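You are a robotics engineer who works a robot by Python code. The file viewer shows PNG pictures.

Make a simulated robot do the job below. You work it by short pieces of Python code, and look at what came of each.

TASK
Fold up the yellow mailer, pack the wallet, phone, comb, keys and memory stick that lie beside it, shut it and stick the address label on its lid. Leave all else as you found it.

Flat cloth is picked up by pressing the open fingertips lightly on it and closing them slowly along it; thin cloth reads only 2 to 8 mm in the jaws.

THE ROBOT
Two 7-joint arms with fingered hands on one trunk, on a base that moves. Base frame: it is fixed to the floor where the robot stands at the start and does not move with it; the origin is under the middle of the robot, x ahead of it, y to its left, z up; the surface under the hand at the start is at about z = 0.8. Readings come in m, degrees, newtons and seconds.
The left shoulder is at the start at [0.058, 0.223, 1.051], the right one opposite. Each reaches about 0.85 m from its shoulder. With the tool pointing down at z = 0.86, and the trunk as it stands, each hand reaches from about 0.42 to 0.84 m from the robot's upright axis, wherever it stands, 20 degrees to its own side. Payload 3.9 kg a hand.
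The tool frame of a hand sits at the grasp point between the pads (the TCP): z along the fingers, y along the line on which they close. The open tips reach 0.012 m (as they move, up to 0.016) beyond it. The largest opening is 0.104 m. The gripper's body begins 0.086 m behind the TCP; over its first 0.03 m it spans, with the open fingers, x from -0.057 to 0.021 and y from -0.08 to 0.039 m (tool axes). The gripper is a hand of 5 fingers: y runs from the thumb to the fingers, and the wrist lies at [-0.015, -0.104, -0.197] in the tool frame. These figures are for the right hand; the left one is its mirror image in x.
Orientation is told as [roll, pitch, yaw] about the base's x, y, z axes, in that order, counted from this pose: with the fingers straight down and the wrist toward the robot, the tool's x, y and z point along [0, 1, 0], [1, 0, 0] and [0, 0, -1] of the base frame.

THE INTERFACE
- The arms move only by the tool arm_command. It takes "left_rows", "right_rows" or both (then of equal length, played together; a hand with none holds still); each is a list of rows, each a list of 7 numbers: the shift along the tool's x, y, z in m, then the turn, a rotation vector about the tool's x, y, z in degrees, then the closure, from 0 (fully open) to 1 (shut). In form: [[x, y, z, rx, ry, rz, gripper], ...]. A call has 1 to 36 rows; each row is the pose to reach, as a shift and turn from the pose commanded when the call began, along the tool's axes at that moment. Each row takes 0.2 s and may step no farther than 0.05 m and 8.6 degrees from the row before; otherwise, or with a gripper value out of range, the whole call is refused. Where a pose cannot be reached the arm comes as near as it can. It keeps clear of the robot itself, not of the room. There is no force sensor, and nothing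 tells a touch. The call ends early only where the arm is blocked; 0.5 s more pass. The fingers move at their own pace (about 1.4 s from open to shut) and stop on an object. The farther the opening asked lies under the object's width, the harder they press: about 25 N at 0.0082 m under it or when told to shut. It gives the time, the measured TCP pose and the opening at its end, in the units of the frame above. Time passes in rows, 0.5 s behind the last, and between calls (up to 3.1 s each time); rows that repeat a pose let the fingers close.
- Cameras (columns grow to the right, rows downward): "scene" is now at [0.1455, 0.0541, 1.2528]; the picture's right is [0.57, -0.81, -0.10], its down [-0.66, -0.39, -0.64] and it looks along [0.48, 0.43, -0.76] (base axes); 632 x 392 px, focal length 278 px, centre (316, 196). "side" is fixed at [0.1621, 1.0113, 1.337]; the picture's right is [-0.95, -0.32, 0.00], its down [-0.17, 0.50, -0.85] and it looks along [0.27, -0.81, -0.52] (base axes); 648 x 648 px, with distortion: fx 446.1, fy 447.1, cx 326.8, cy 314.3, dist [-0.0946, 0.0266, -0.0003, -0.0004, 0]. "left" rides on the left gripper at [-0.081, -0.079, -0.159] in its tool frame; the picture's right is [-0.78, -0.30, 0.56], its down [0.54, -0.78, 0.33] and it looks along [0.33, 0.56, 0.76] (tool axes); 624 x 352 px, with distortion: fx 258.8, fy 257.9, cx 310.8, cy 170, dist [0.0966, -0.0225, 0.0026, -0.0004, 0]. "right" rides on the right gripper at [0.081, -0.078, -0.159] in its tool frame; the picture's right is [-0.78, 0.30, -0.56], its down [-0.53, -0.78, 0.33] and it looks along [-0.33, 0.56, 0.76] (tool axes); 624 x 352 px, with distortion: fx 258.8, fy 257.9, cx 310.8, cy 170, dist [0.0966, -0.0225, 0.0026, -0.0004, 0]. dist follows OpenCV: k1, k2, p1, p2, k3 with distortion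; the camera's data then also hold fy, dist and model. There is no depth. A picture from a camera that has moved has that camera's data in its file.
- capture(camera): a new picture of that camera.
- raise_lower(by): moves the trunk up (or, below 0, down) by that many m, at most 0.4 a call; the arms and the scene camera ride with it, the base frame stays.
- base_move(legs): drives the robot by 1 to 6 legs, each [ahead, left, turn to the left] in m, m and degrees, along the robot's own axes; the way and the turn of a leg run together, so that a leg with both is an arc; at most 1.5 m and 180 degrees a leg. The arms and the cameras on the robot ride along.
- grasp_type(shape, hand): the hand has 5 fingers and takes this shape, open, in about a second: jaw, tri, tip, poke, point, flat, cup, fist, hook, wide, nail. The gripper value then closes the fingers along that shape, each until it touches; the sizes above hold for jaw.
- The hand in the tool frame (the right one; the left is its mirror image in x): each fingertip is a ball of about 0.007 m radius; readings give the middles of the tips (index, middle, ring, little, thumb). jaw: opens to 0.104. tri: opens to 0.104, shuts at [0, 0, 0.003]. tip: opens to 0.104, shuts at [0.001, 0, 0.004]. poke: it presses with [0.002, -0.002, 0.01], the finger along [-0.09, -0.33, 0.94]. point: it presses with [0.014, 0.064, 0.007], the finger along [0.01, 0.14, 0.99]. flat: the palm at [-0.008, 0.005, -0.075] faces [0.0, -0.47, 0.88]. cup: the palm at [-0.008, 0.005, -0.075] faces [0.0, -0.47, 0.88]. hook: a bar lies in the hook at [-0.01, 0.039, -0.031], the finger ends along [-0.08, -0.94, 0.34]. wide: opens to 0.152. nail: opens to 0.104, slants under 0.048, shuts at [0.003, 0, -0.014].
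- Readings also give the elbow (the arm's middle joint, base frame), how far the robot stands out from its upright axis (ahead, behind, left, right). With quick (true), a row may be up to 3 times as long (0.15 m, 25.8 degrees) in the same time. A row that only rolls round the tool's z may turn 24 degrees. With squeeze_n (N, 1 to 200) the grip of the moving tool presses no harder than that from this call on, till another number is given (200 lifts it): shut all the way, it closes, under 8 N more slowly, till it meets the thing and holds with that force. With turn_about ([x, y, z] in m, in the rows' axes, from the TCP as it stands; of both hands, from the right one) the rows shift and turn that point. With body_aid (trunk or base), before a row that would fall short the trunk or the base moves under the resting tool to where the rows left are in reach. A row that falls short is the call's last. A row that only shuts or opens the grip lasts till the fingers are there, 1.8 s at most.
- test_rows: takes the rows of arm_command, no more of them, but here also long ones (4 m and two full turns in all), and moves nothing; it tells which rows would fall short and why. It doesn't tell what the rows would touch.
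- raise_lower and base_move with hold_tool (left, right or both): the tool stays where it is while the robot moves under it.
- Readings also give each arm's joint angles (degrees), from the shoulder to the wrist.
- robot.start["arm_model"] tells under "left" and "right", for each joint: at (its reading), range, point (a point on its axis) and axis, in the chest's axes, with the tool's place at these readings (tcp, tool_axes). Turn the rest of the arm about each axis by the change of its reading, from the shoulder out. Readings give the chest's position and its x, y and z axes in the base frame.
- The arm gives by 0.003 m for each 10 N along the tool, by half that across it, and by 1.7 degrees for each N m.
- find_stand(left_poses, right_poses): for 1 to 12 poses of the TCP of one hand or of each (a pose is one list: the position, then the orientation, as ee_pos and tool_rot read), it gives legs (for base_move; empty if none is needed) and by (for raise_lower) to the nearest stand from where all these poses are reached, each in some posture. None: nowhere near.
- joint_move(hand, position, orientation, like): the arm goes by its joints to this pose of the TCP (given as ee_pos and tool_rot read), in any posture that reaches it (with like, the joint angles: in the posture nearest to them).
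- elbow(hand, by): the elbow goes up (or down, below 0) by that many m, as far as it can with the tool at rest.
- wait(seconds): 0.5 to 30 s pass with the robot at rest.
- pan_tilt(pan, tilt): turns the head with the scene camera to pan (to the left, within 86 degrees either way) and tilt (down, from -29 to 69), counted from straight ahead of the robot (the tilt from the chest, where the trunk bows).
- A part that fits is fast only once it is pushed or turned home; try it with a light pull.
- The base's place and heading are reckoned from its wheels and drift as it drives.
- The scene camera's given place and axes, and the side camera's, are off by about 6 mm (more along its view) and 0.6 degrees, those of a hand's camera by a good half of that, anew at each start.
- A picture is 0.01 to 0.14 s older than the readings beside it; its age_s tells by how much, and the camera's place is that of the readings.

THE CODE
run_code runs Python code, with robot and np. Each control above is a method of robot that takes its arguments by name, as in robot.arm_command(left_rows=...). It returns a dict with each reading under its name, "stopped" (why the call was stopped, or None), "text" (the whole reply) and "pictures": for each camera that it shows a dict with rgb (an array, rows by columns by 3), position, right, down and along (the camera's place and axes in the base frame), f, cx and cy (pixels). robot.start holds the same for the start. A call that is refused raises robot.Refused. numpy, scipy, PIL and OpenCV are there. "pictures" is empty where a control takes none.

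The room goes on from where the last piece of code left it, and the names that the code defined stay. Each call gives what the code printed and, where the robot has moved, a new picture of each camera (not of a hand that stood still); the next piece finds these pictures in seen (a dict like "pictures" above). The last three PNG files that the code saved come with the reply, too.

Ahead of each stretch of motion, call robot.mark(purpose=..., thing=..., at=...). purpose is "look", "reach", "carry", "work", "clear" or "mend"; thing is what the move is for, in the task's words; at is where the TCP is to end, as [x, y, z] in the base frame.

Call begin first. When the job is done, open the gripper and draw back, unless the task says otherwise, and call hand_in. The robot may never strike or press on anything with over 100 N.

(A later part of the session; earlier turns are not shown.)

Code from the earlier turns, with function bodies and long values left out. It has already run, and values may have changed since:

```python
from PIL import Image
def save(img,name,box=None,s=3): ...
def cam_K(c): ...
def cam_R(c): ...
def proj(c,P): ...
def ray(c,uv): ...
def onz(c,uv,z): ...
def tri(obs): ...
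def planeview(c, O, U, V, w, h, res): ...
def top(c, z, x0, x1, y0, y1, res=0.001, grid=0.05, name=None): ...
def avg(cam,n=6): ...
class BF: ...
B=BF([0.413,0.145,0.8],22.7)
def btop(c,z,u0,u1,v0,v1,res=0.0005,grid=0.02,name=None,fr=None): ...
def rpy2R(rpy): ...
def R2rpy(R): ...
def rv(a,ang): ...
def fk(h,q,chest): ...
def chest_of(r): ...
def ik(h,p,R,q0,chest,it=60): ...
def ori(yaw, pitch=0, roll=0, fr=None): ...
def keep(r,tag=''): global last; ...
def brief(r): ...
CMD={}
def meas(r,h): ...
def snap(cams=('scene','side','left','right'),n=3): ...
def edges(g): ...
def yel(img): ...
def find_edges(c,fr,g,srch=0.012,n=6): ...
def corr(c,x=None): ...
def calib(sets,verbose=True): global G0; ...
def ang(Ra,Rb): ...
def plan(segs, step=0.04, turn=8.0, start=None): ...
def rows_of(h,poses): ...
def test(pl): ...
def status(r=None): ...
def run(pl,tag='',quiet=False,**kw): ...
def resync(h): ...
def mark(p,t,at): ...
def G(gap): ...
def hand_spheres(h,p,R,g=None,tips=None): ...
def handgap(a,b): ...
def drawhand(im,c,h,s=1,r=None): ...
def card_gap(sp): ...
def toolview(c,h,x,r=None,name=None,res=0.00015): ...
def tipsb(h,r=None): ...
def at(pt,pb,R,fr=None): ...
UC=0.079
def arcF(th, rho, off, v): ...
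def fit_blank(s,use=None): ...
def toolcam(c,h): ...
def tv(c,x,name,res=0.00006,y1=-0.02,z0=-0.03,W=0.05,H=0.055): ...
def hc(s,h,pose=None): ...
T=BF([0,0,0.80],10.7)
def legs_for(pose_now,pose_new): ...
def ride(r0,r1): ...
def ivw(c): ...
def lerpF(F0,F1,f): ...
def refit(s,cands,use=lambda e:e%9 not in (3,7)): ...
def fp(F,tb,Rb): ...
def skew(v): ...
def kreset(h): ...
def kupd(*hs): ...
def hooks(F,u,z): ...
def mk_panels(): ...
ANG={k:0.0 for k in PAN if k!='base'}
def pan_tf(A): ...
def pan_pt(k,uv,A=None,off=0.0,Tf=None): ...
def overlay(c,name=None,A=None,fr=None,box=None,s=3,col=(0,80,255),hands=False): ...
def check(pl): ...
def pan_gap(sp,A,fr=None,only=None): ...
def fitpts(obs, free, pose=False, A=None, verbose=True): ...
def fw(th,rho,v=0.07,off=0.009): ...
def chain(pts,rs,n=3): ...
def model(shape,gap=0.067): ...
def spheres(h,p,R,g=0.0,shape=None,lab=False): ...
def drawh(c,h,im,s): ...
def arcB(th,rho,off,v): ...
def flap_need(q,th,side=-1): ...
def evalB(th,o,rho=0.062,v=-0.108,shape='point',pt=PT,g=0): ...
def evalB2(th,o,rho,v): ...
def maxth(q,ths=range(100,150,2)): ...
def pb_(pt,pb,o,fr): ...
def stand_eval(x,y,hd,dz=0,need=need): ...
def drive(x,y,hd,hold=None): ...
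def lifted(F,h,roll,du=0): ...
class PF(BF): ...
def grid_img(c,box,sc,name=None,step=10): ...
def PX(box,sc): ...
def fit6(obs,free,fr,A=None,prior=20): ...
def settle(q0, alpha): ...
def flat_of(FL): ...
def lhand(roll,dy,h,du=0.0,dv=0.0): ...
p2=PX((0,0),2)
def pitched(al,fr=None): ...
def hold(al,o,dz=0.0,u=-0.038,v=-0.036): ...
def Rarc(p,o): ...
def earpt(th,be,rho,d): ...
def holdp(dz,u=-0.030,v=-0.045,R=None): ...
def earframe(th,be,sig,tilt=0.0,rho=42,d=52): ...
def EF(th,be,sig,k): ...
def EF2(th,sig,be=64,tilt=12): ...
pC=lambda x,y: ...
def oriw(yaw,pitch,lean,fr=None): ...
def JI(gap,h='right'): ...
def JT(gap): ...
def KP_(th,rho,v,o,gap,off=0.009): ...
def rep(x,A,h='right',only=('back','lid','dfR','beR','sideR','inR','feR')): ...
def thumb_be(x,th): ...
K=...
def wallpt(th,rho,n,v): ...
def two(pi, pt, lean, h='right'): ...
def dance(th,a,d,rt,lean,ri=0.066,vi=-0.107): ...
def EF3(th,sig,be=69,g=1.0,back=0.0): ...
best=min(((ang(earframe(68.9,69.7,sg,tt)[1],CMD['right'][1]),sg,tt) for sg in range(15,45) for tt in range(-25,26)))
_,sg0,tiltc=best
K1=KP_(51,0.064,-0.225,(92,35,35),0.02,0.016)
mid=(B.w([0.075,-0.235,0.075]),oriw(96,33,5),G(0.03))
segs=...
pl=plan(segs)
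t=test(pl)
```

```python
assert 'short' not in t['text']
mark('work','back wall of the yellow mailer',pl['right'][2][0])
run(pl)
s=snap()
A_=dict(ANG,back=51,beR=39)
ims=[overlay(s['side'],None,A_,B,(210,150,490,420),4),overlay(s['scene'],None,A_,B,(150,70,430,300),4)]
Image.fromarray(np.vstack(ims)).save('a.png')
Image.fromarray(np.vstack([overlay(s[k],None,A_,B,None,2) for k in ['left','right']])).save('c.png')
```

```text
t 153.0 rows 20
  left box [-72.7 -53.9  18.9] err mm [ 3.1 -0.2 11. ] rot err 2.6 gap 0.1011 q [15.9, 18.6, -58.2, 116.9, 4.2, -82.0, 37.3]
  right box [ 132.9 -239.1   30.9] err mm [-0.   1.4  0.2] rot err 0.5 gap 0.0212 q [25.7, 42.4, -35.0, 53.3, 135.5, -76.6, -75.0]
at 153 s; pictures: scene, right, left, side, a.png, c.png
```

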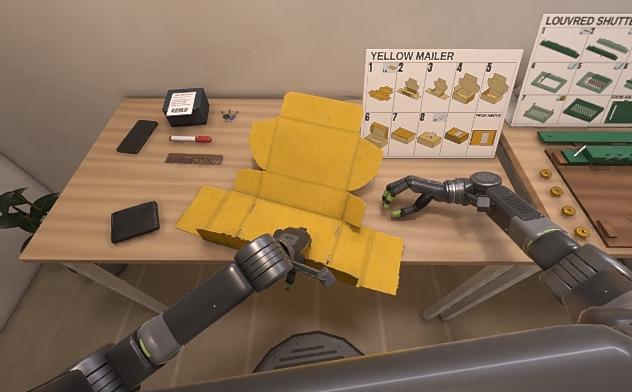

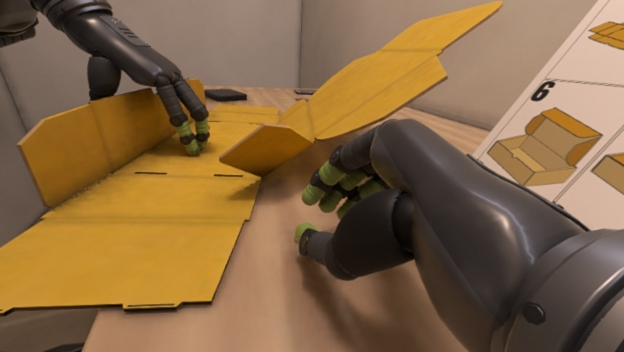

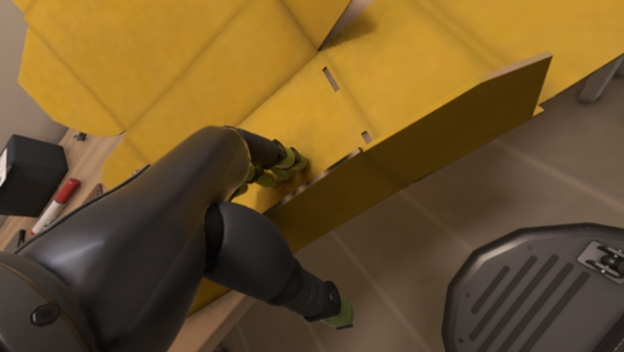

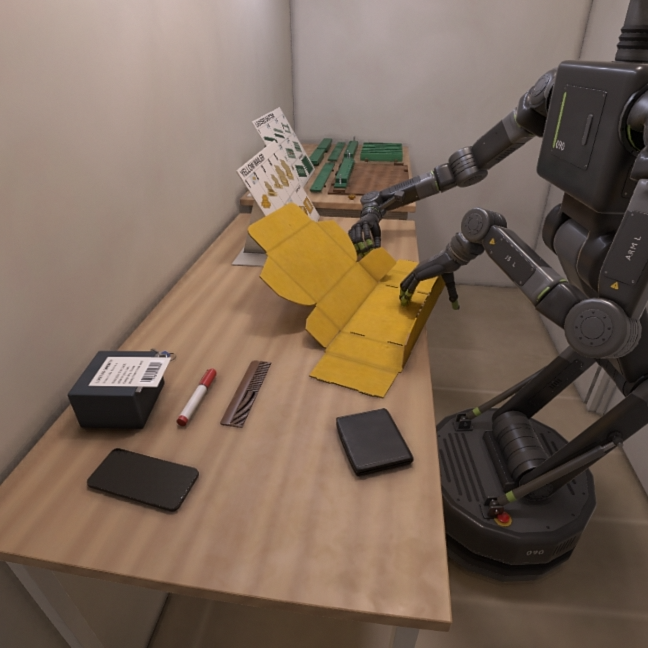

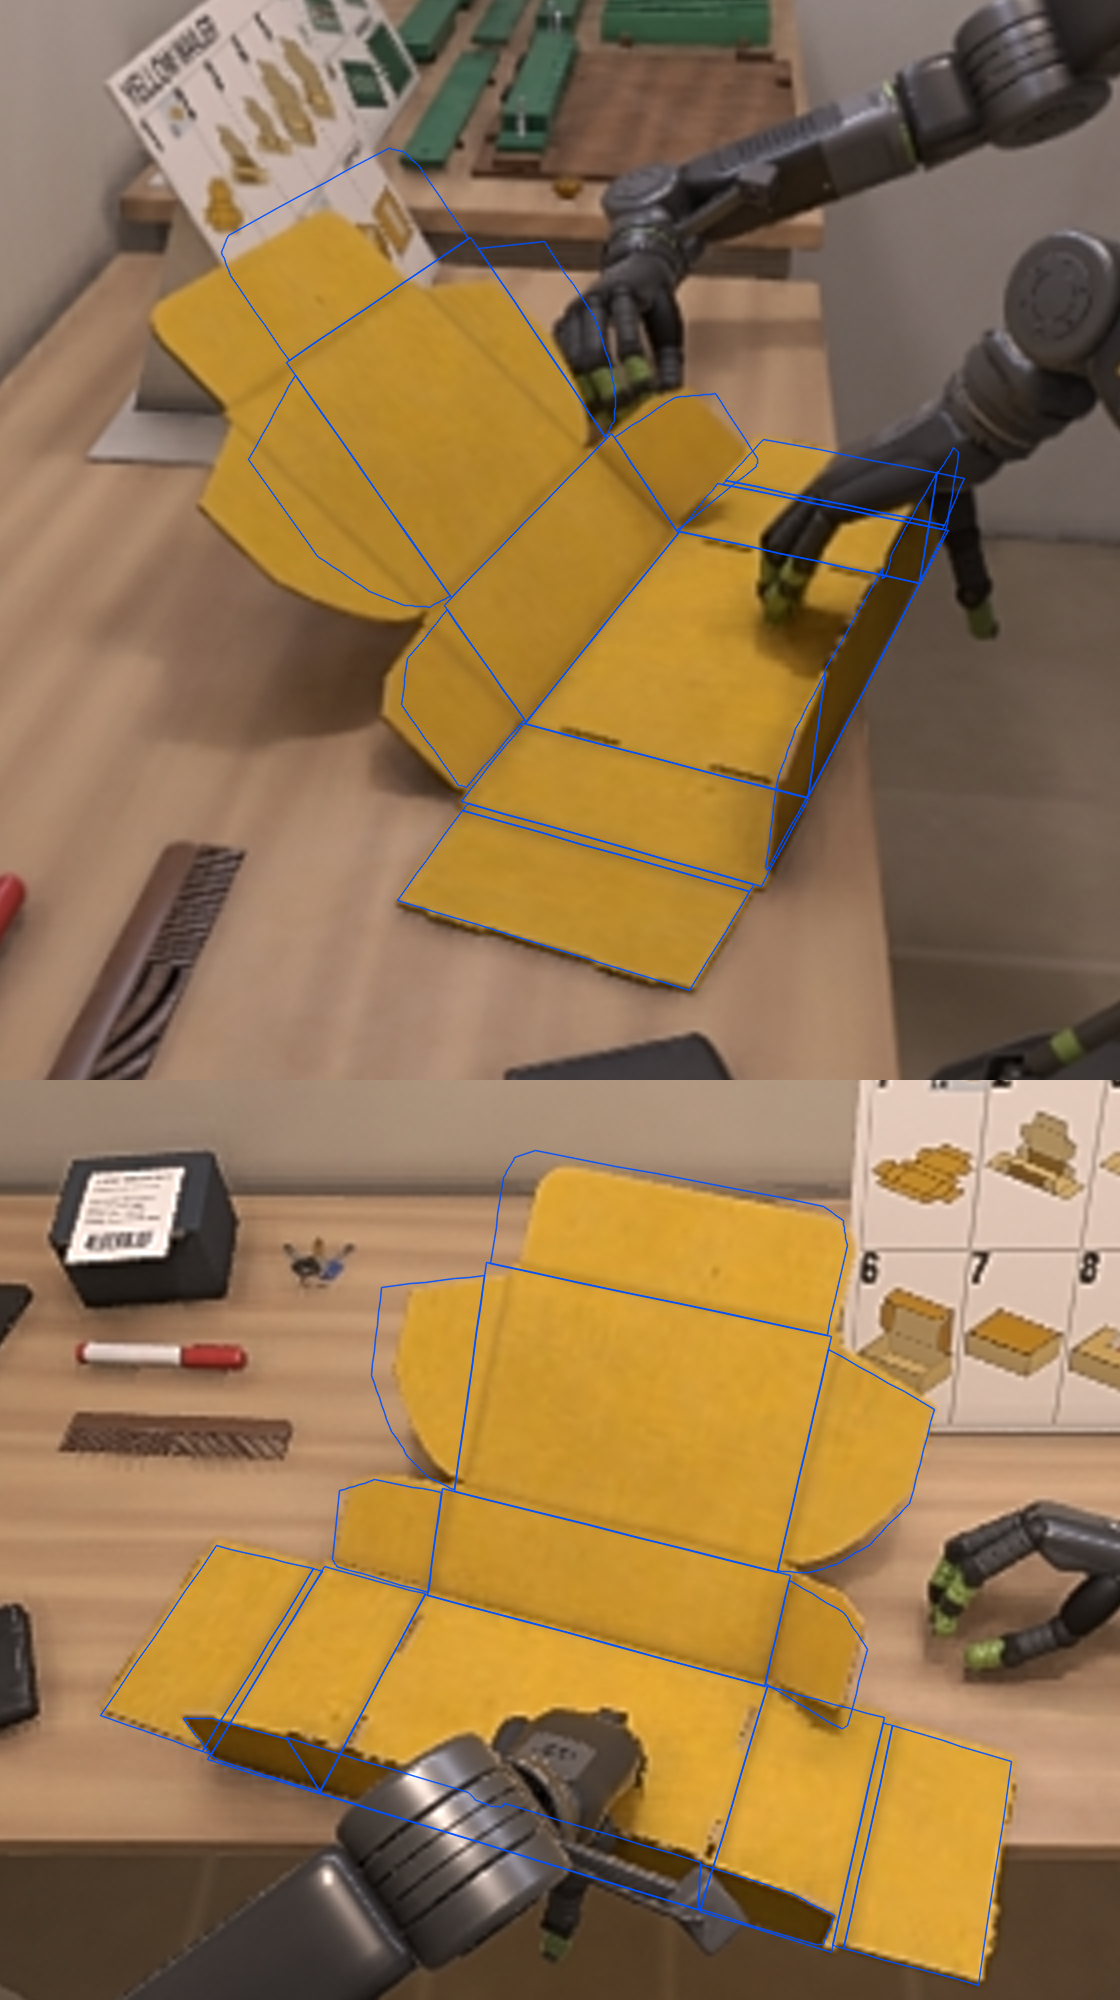

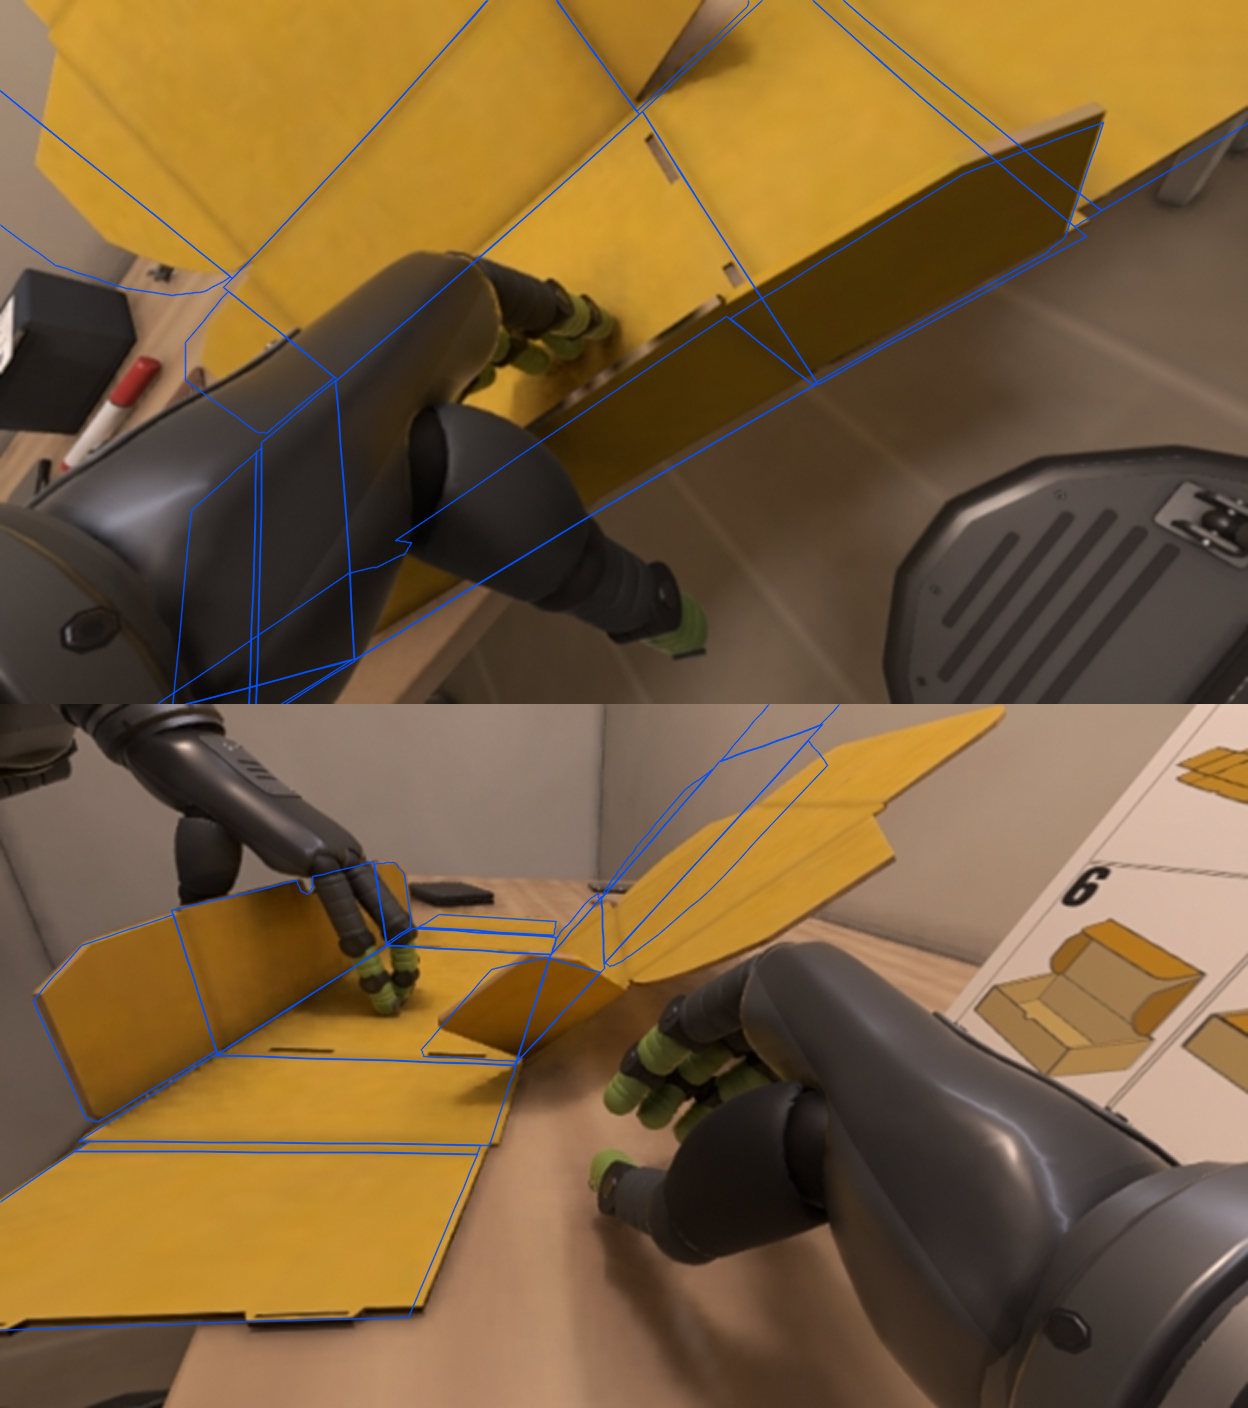

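```python
pS=PX((210,150),4);pC=lambda x,y:PX((150,70),4)(x,y-1080)
sd,sc_,lf,rt=s['side'],s['scene'],s['left'],s['right']
obs=[(sd,'inL',(72.7,286),pS(398,902)),(sd,'inL',(-72.7,286),pS(695,990)),(sd,'dfL',(280,183),pS(198,506)),(sd,'beL',(137,197),pS(383,717)),(sd,'beR',(137,-197),pS(697,397)),
(sc_,'inL',(72.7,286),pC(218,1541)),(sc_,'inL',(-72.7,286),pC(101,1710)),(sc_,'dfL',(280,183),pC(410,1291)),(sc_,'dfR',(280,-183),pC(935,1409)),(sc_,'inR',(72.7,-286),pC(1012,1760)),(rt,'sideR',(79.5,-202.5),p2(501,1143-704)),(rt,'inR',(72.7,-286),p2(424,1309-704)),(rt,'beR',(84,-196),p2(440,1020-704)),(rt,'dfR',(280,-183),p2(894,858-704)),(rt,'feR',(-137,-197),p2(36,993-704)),(lf,'front',(-156,-122.5),p2(724,298)),(lf,'feR',(-137,-197),p2(1104,110))]
FLd,ALd=fit6(obs,['beR','front','back','lid'],PF(B.c,B.R),A=dict(ANG,beR=43,back=40))
Fd=flat_of(FLd);print(T.b(Fd.c),Fd.yaw);B.set(Fd.c,Fd.yaw)
kupd('right')
K=[(40,43,KP_(39,0.084,-0.20,(92,35,48),0.02,0.017)),(40,43,KP_(39,0.084,-0.150,(92,35,48),0.02,0.017)),(40,43,KP_(39,0.084,-0.102,(92,35,48),0.02,0.016)),(55,43,KP_(55,0.070,-0.102,(92,33,35),0.032,0.012)),(70,43,KP_(70,0.066,-0.104,(88,27,26),0.075)),
   (84,43,dance(84,12,0.094,0.024,24)),(84,43,dance(84,36,0.094,0.024,24)),(84,43,dance(84,57,0.091,0.024,24))]
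for th,be,x in K: print(th,be,rep(x,dict(ANG,back=th,beR=be,lid=-3 if th<50 else 0)),thumb_be(x,th),'card %.2f'%card_gap(spheres('right',*x)))
pl=plan([dict(right=x,turn=7) for _,_,x in K]);t=test(pl);check(pl)
```

```text
T [330.8366  61.3254   1.1087] rpy [-0.2  0.5 -6. ] {'beR': 46.8, 'front': 87.1, 'back': 38.5, 'lid': 0.6} res 5.3 1.3
[0.3308 0.0613 0.    ] -5.9747776164984705
40 43 low 6 fing | back 72in lid 81in feR 218th beR 59in dfR 21in sideR 65th inR 65th thumb [ 145. -229.   22.] rho 65 d 110 ang -14 card 0.08
40 43 low 6 fing | back 26in lid 33in feR 215th beR 26in dfR 3in sideR 60th inR 70th thumb [ 145. -179.   22.] rho 65 d 62 ang -25 card 0.07
40 43 low 7 fing | back 10in lid 2in feR 215th beR 17th dfR 0in sideR 60th inR 92th thumb [ 145. -131.   23.] rho 65 d 26 ang -70 card 0.07
55 43 low 18 thumb | back 4in lid 1in feR 191th beR 14in dfR 1in sideR 40th inR 71th thumb [ 121. -142.   27.] rho 45 d 27 ang -44 card 0.11
70 43 low 14 thumb | back 1in lid 2in feR 165th beR 9in dfR 2in sideR 18th inR 29th thumb [  95. -185.   22.] rho 26 d 63 ang -7 card 0.14
84 43 low 18 thumb | back 1in lid 3in feR 133th beR 7in dfR 4in sideR 19th inR 17th thumb [  62. -214.   27.] rho 24 d 94 ang 12 card 0.16
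84 43 low 22 thumb | back 1in lid 1in feR 97th beR 5in dfR -12pa sideR 20th inR 22th thumb [  27. -198.   30.] rho 24 d 94 ang 36 card 0.17
84 43 low 24 thumb | back 0in lid 0in feR 76th beR 4in dfR -10in sideR 23th inR 40th thumb [   6. -172.   33.] rho 24 d 92 ang 57 card 0.18
TEST 18 every row is in reach
right fingertips at the last pose, as now bent (base frame): [[0.361, -0.012, 0.854], [0.372, -0.023, 0.847], [0.38, -0.037, 0.844], [0.388, -0.054, 0.849], [0.34, -0.03, 0.845]]
min hand gap 0.065 at row 17
at 153 s; pictures: scene, side
```

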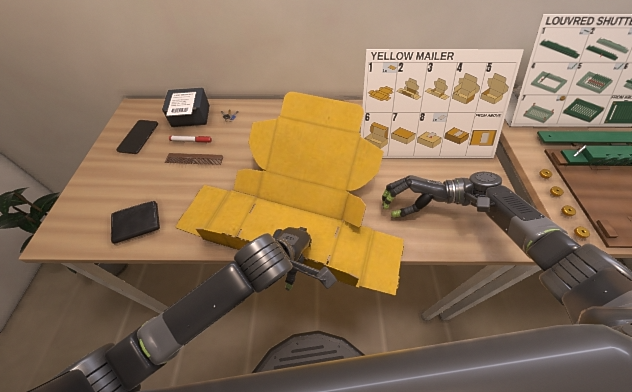

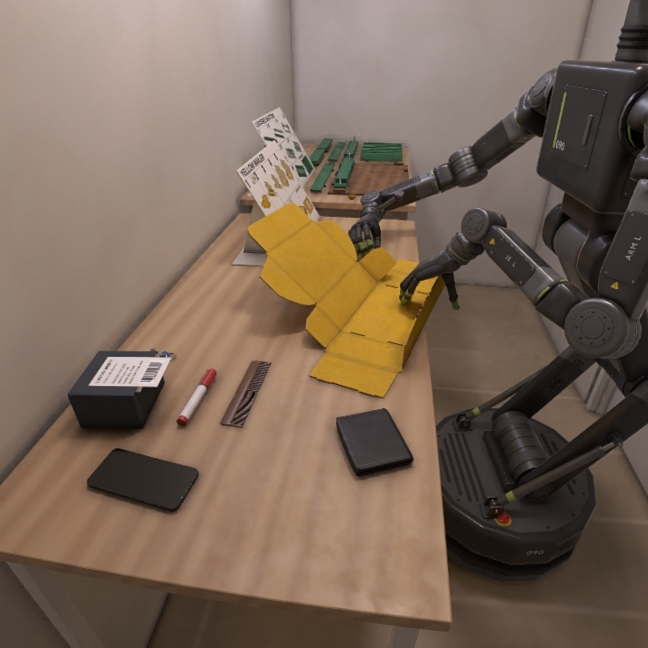

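```python
K[-1]=(84,47,dance(84,62,0.089,0.026,24));print(rep(K[-1][2],dict(ANG,back=84,beR=47)),thumb_be(K[-1][2],84))
segs=[dict(right=x,turn=7) for _,_,x in K];segs[2]['n']=2;segs[3]['n']=2;segs[4]['n']=3;segs[5]['n']=3
pl=plan(segs);t=test(pl);assert 'short' not in t['text']
mark('work','back wall of the yellow mailer',pl['right'][-1][0])
run(pl,squeeze_n=200)
s=snap()
A_=dict(ANG,back=84,beR=47)
ims=[overlay(s['side'],None,A_,B,(210,150,490,420),4),overlay(s['scene'],None,A_,B,(150,70,430,300),4)]
Image.fromarray(np.vstack(ims)).save('a.png')
Image.fromarray(np.vstack([overlay(s[k],None,A_,B,None,2) for k in ['left','right']])).save('c.png')
print(last['right_fingertips'])
```

```text
low 26 thumb | back 0in lid 0in feR 73th beR 4in dfR -10fi sideR 25th inR 47th thumb [   4. -164.   35.] rho 26 d 90 ang 62
TEST 21 every row is in reach
right fingertips at the last pose, as now bent (base frame): [[0.361, -0.009, 0.855], [0.371, -0.021, 0.848], [0.378, -0.035, 0.845], [0.385, -0.053, 0.85], [0.338, -0.025, 0.847]]
t 157.8 rows 21
  left box [-75.  -53.2  19.1] err mm [ 3.4 -0.2 11.2] rot err 2.6 gap 0.1013 q [16.0, 18.5, -58.1, 116.7, 4.3, -82.0, 37.2]
  right box [  50.6 -138.3   53.2] err mm [-0.6  0.3  1.9] rot err 0.5 gap 0.0956 q [-3.7, 39.2, -28.1, 119.4, 16.2, -38.2, 47.6]
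[[0.0063, 0.0546, 0.0042], [-0.0116, 0.0566, 0.0035], [-0.0273, 0.0557, 0.0006], [-0.0426, 0.0533, -0.0176], [0.0005, -0.0562, 0.003]]
at 158 s; pictures: scene, right, side, a.png, c.png
```

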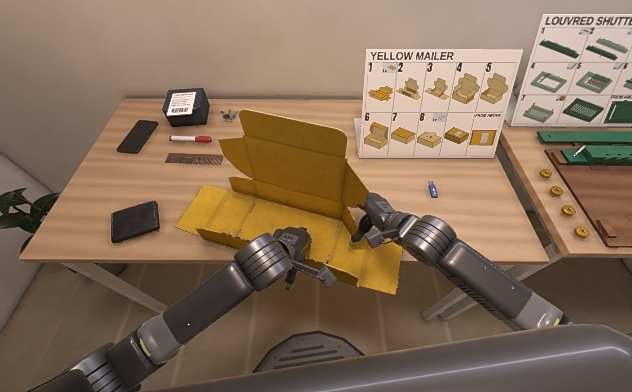

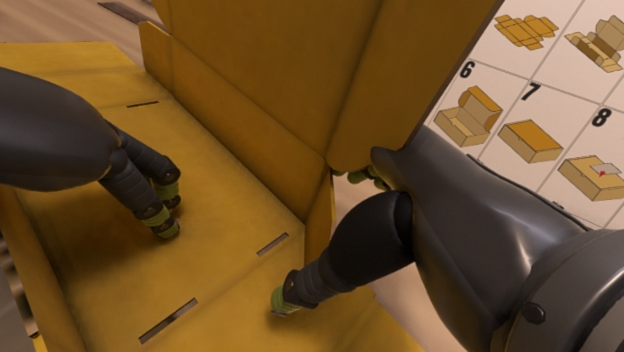

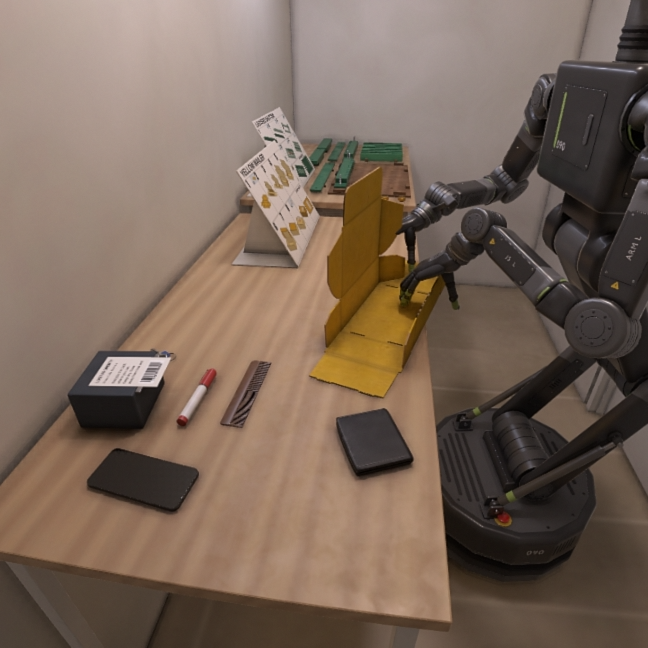

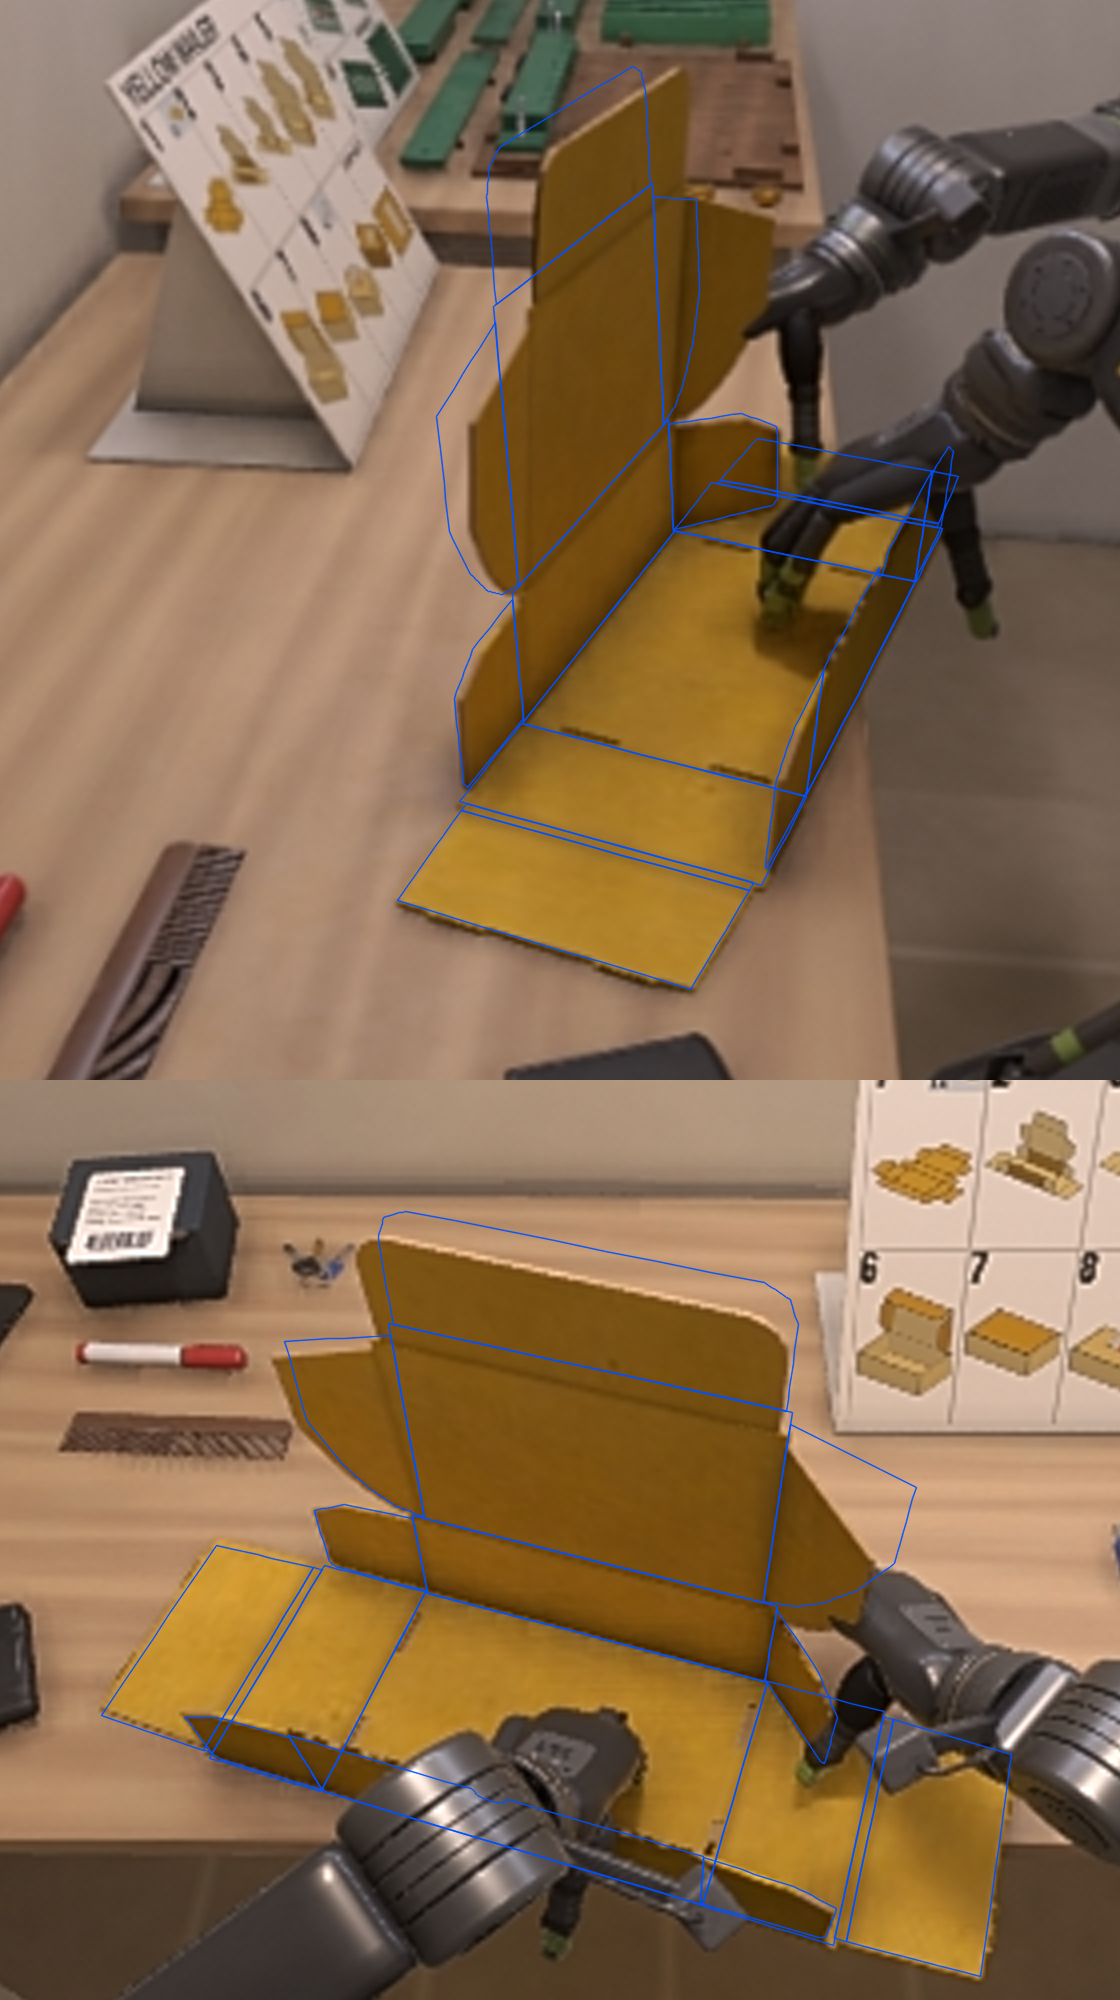

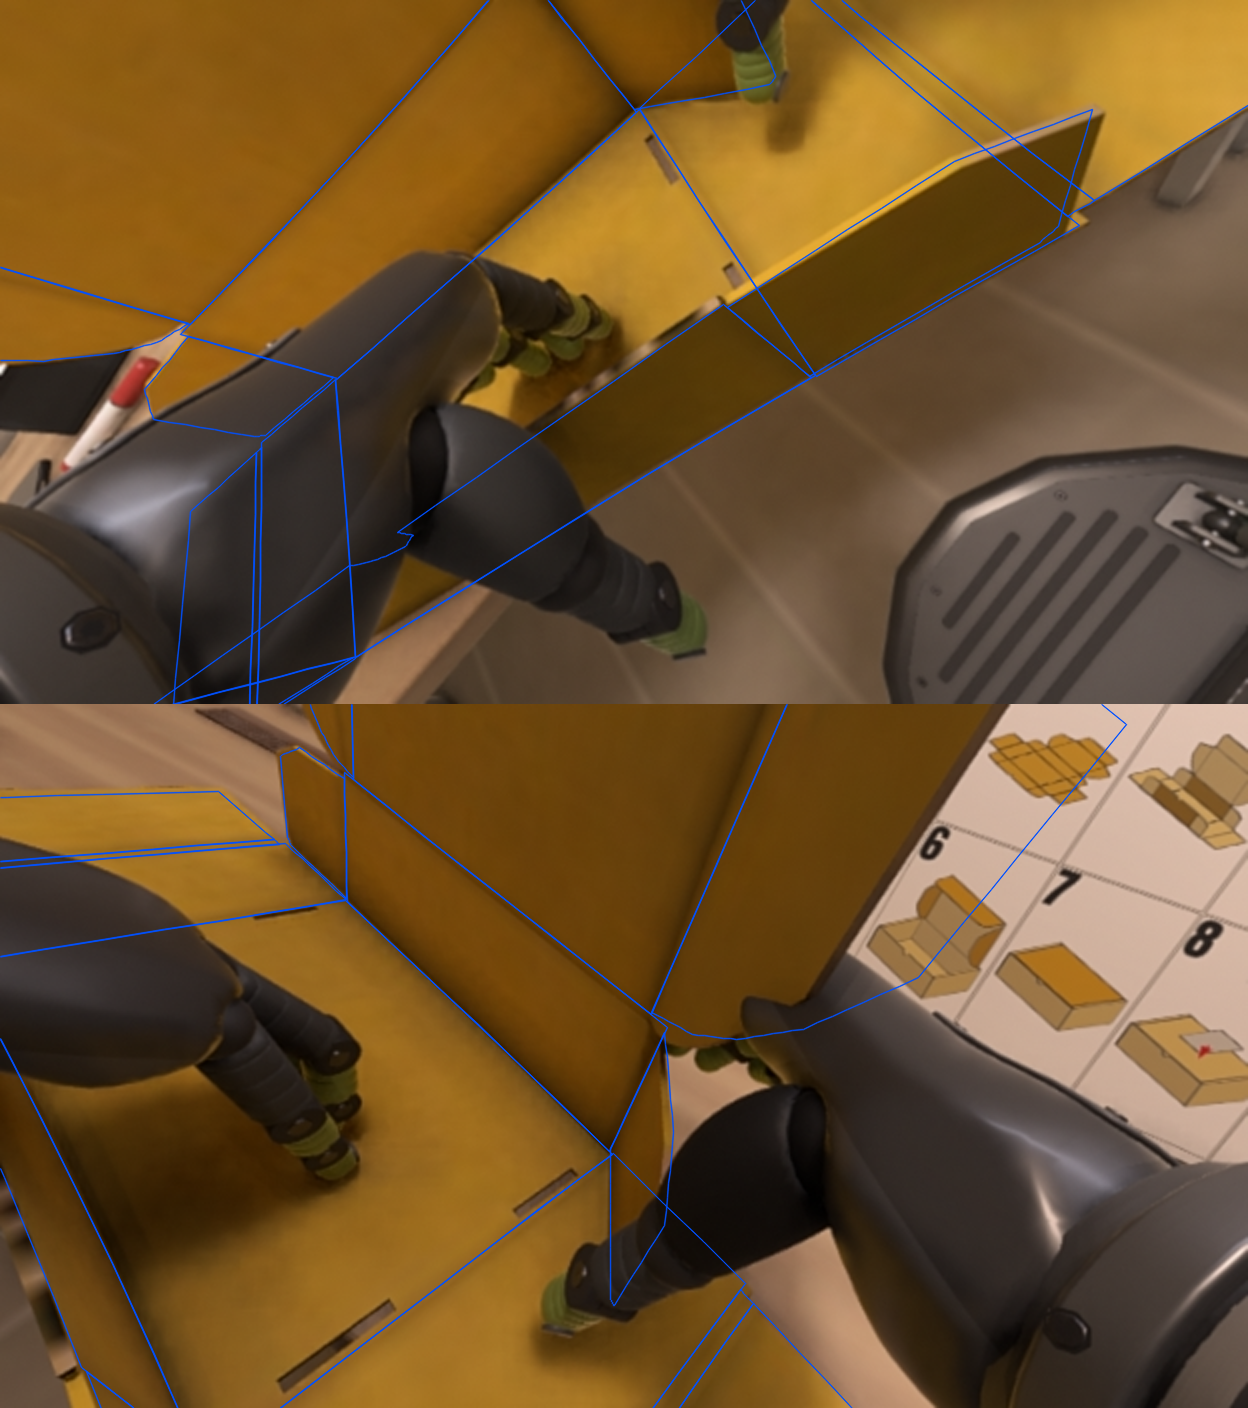

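```python
W=[(85,47,dance(85,58,0.068,0.026,14),2),(86,22,dance(86,30,0.065,0.026,10),2),(87,-5,dance(87,3,0.064,0.026,10),3),(100,-8,dance(100,2,0.064,0.028,4),2),(112,-8,dance(112,3,0.064,0.029,-2,ri=0.064),2),(124,-8,dance(124,4,0.064,0.030,-8,ri=0.062),2),(137,-8,dance(137,4,0.064,0.031,-14,ri=0.060),2)]
for th,be,x,n in W: print(th,be,'gap %.3f'%(0.104*(1-x[2])),rep(x,dict(ANG,back=th,beR=be,dfR=25)),thumb_be(x,th),'hands %.3f'%handgap(spheres('right',*x),spheres('left',*CMD['left'])))
pl=plan([dict(right=x,n=n) for _,_,x,n in W]);t=test(pl);assert 'short' not in t['text']
mark('work','back wall of the yellow mailer',pl['right'][-1][0])
run(pl)
s=snap()
A_=dict(ANG,back=134,beR=-8,dfR=25)
ims=[overlay(s['side'],None,A_,B,(210,150,490,420),4),overlay(s['scene'],None,A_,B,(150,70,430,300),4)]
Image.fromarray(np.vstack(ims)).save('a.png')
Image.fromarray(np.vstack([overlay(s[k],None,A_,B,None,2) for k in ['left','right']])).save('c.png')
print(last['right_fingertips'])
```

```text
85 47 gap 0.078 low 23 thumb | back -1in lid -3in feR 87th beR -1th dfR -10in sideR 22th inR 50th thumb [  24. -158.   32.] rho 26 d 69 ang 58 hands 0.029
86 22 gap 0.076 low 21 thumb | back 0in lid -2in feR 112ca beR -3th dfR -5pa sideR 19th inR 33th thumb [  48. -178.   29.] rho 26 d 65 ang 30 hands 0.090
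87 -5 gap 0.074 low 18 thumb | back 1in lid 2in feR 147th beR -1th dfR 2in sideR 17th inR 26th thumb [  77. -186.   27.] rho 26 d 64 ang 3 hands 0.108
100 -8 gap 0.073 low 20 thumb | back 1in lid 3in feR 142th beR -3th dfR 4in sideR 18th inR 26th thumb [  72. -186.   28.] rho 28 d 64 ang 2 hands 0.095
112 -8 gap 0.072 low 18 thumb | back 1in lid 5in feR 132th beR -5th dfR 6in sideR 16th inR 25th thumb [  65. -186.   26.] rho 29 d 64 ang 3 hands 0.083
124 -8 gap 0.071 low 15 thumb | back 1in lid 7in feR 118in beR -7th dfR 8in sideR 13th inR 23th thumb [  59. -186.   23.] rho 30 d 64 ang 4 hands 0.072
137 -8 gap 0.070 low 10 thumb | back 1in lid 9in feR 101in beR -8th dfR 10in sideR 9th inR 20th thumb [  53. -186.   19.] rho 31 d 64 ang 4 hands 0.061
TEST 16 every row is in reach
right fingertips at the last pose, as now bent (base frame): [[0.344, 0.024, 0.852], [0.36, 0.023, 0.856], [0.375, 0.021, 0.862], [0.387, 0.01, 0.88], [0.347, -0.08, 0.813]]
t 161.8 rows 16
  left box [-74.9 -53.5  19.1] err mm [ 3.5 -0.5 11.2] rot err 2.6 gap 0.1011 q [16.0, 18.6, -58.1, 116.8, 4.3, -82.0, 37.3]
  right box [  50.9 -146.5   37.8] err mm [1.2 0.4 1.3] rot err 0.6 gap 0.0699 q [52.7, 60.9, -96.8, 108.5, 36.9, 0.5, 6.2]
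[[0.0033, 0.0419, 0.004], [-0.0106, 0.041, 0.0037], [-0.0265, 0.0433, -0.0002], [-0.0421, 0.0434, -0.0127], [-0.0004, -0.044, 0.0025]]
at 162 s; pictures: scene, right, side, a.png, c.png
```

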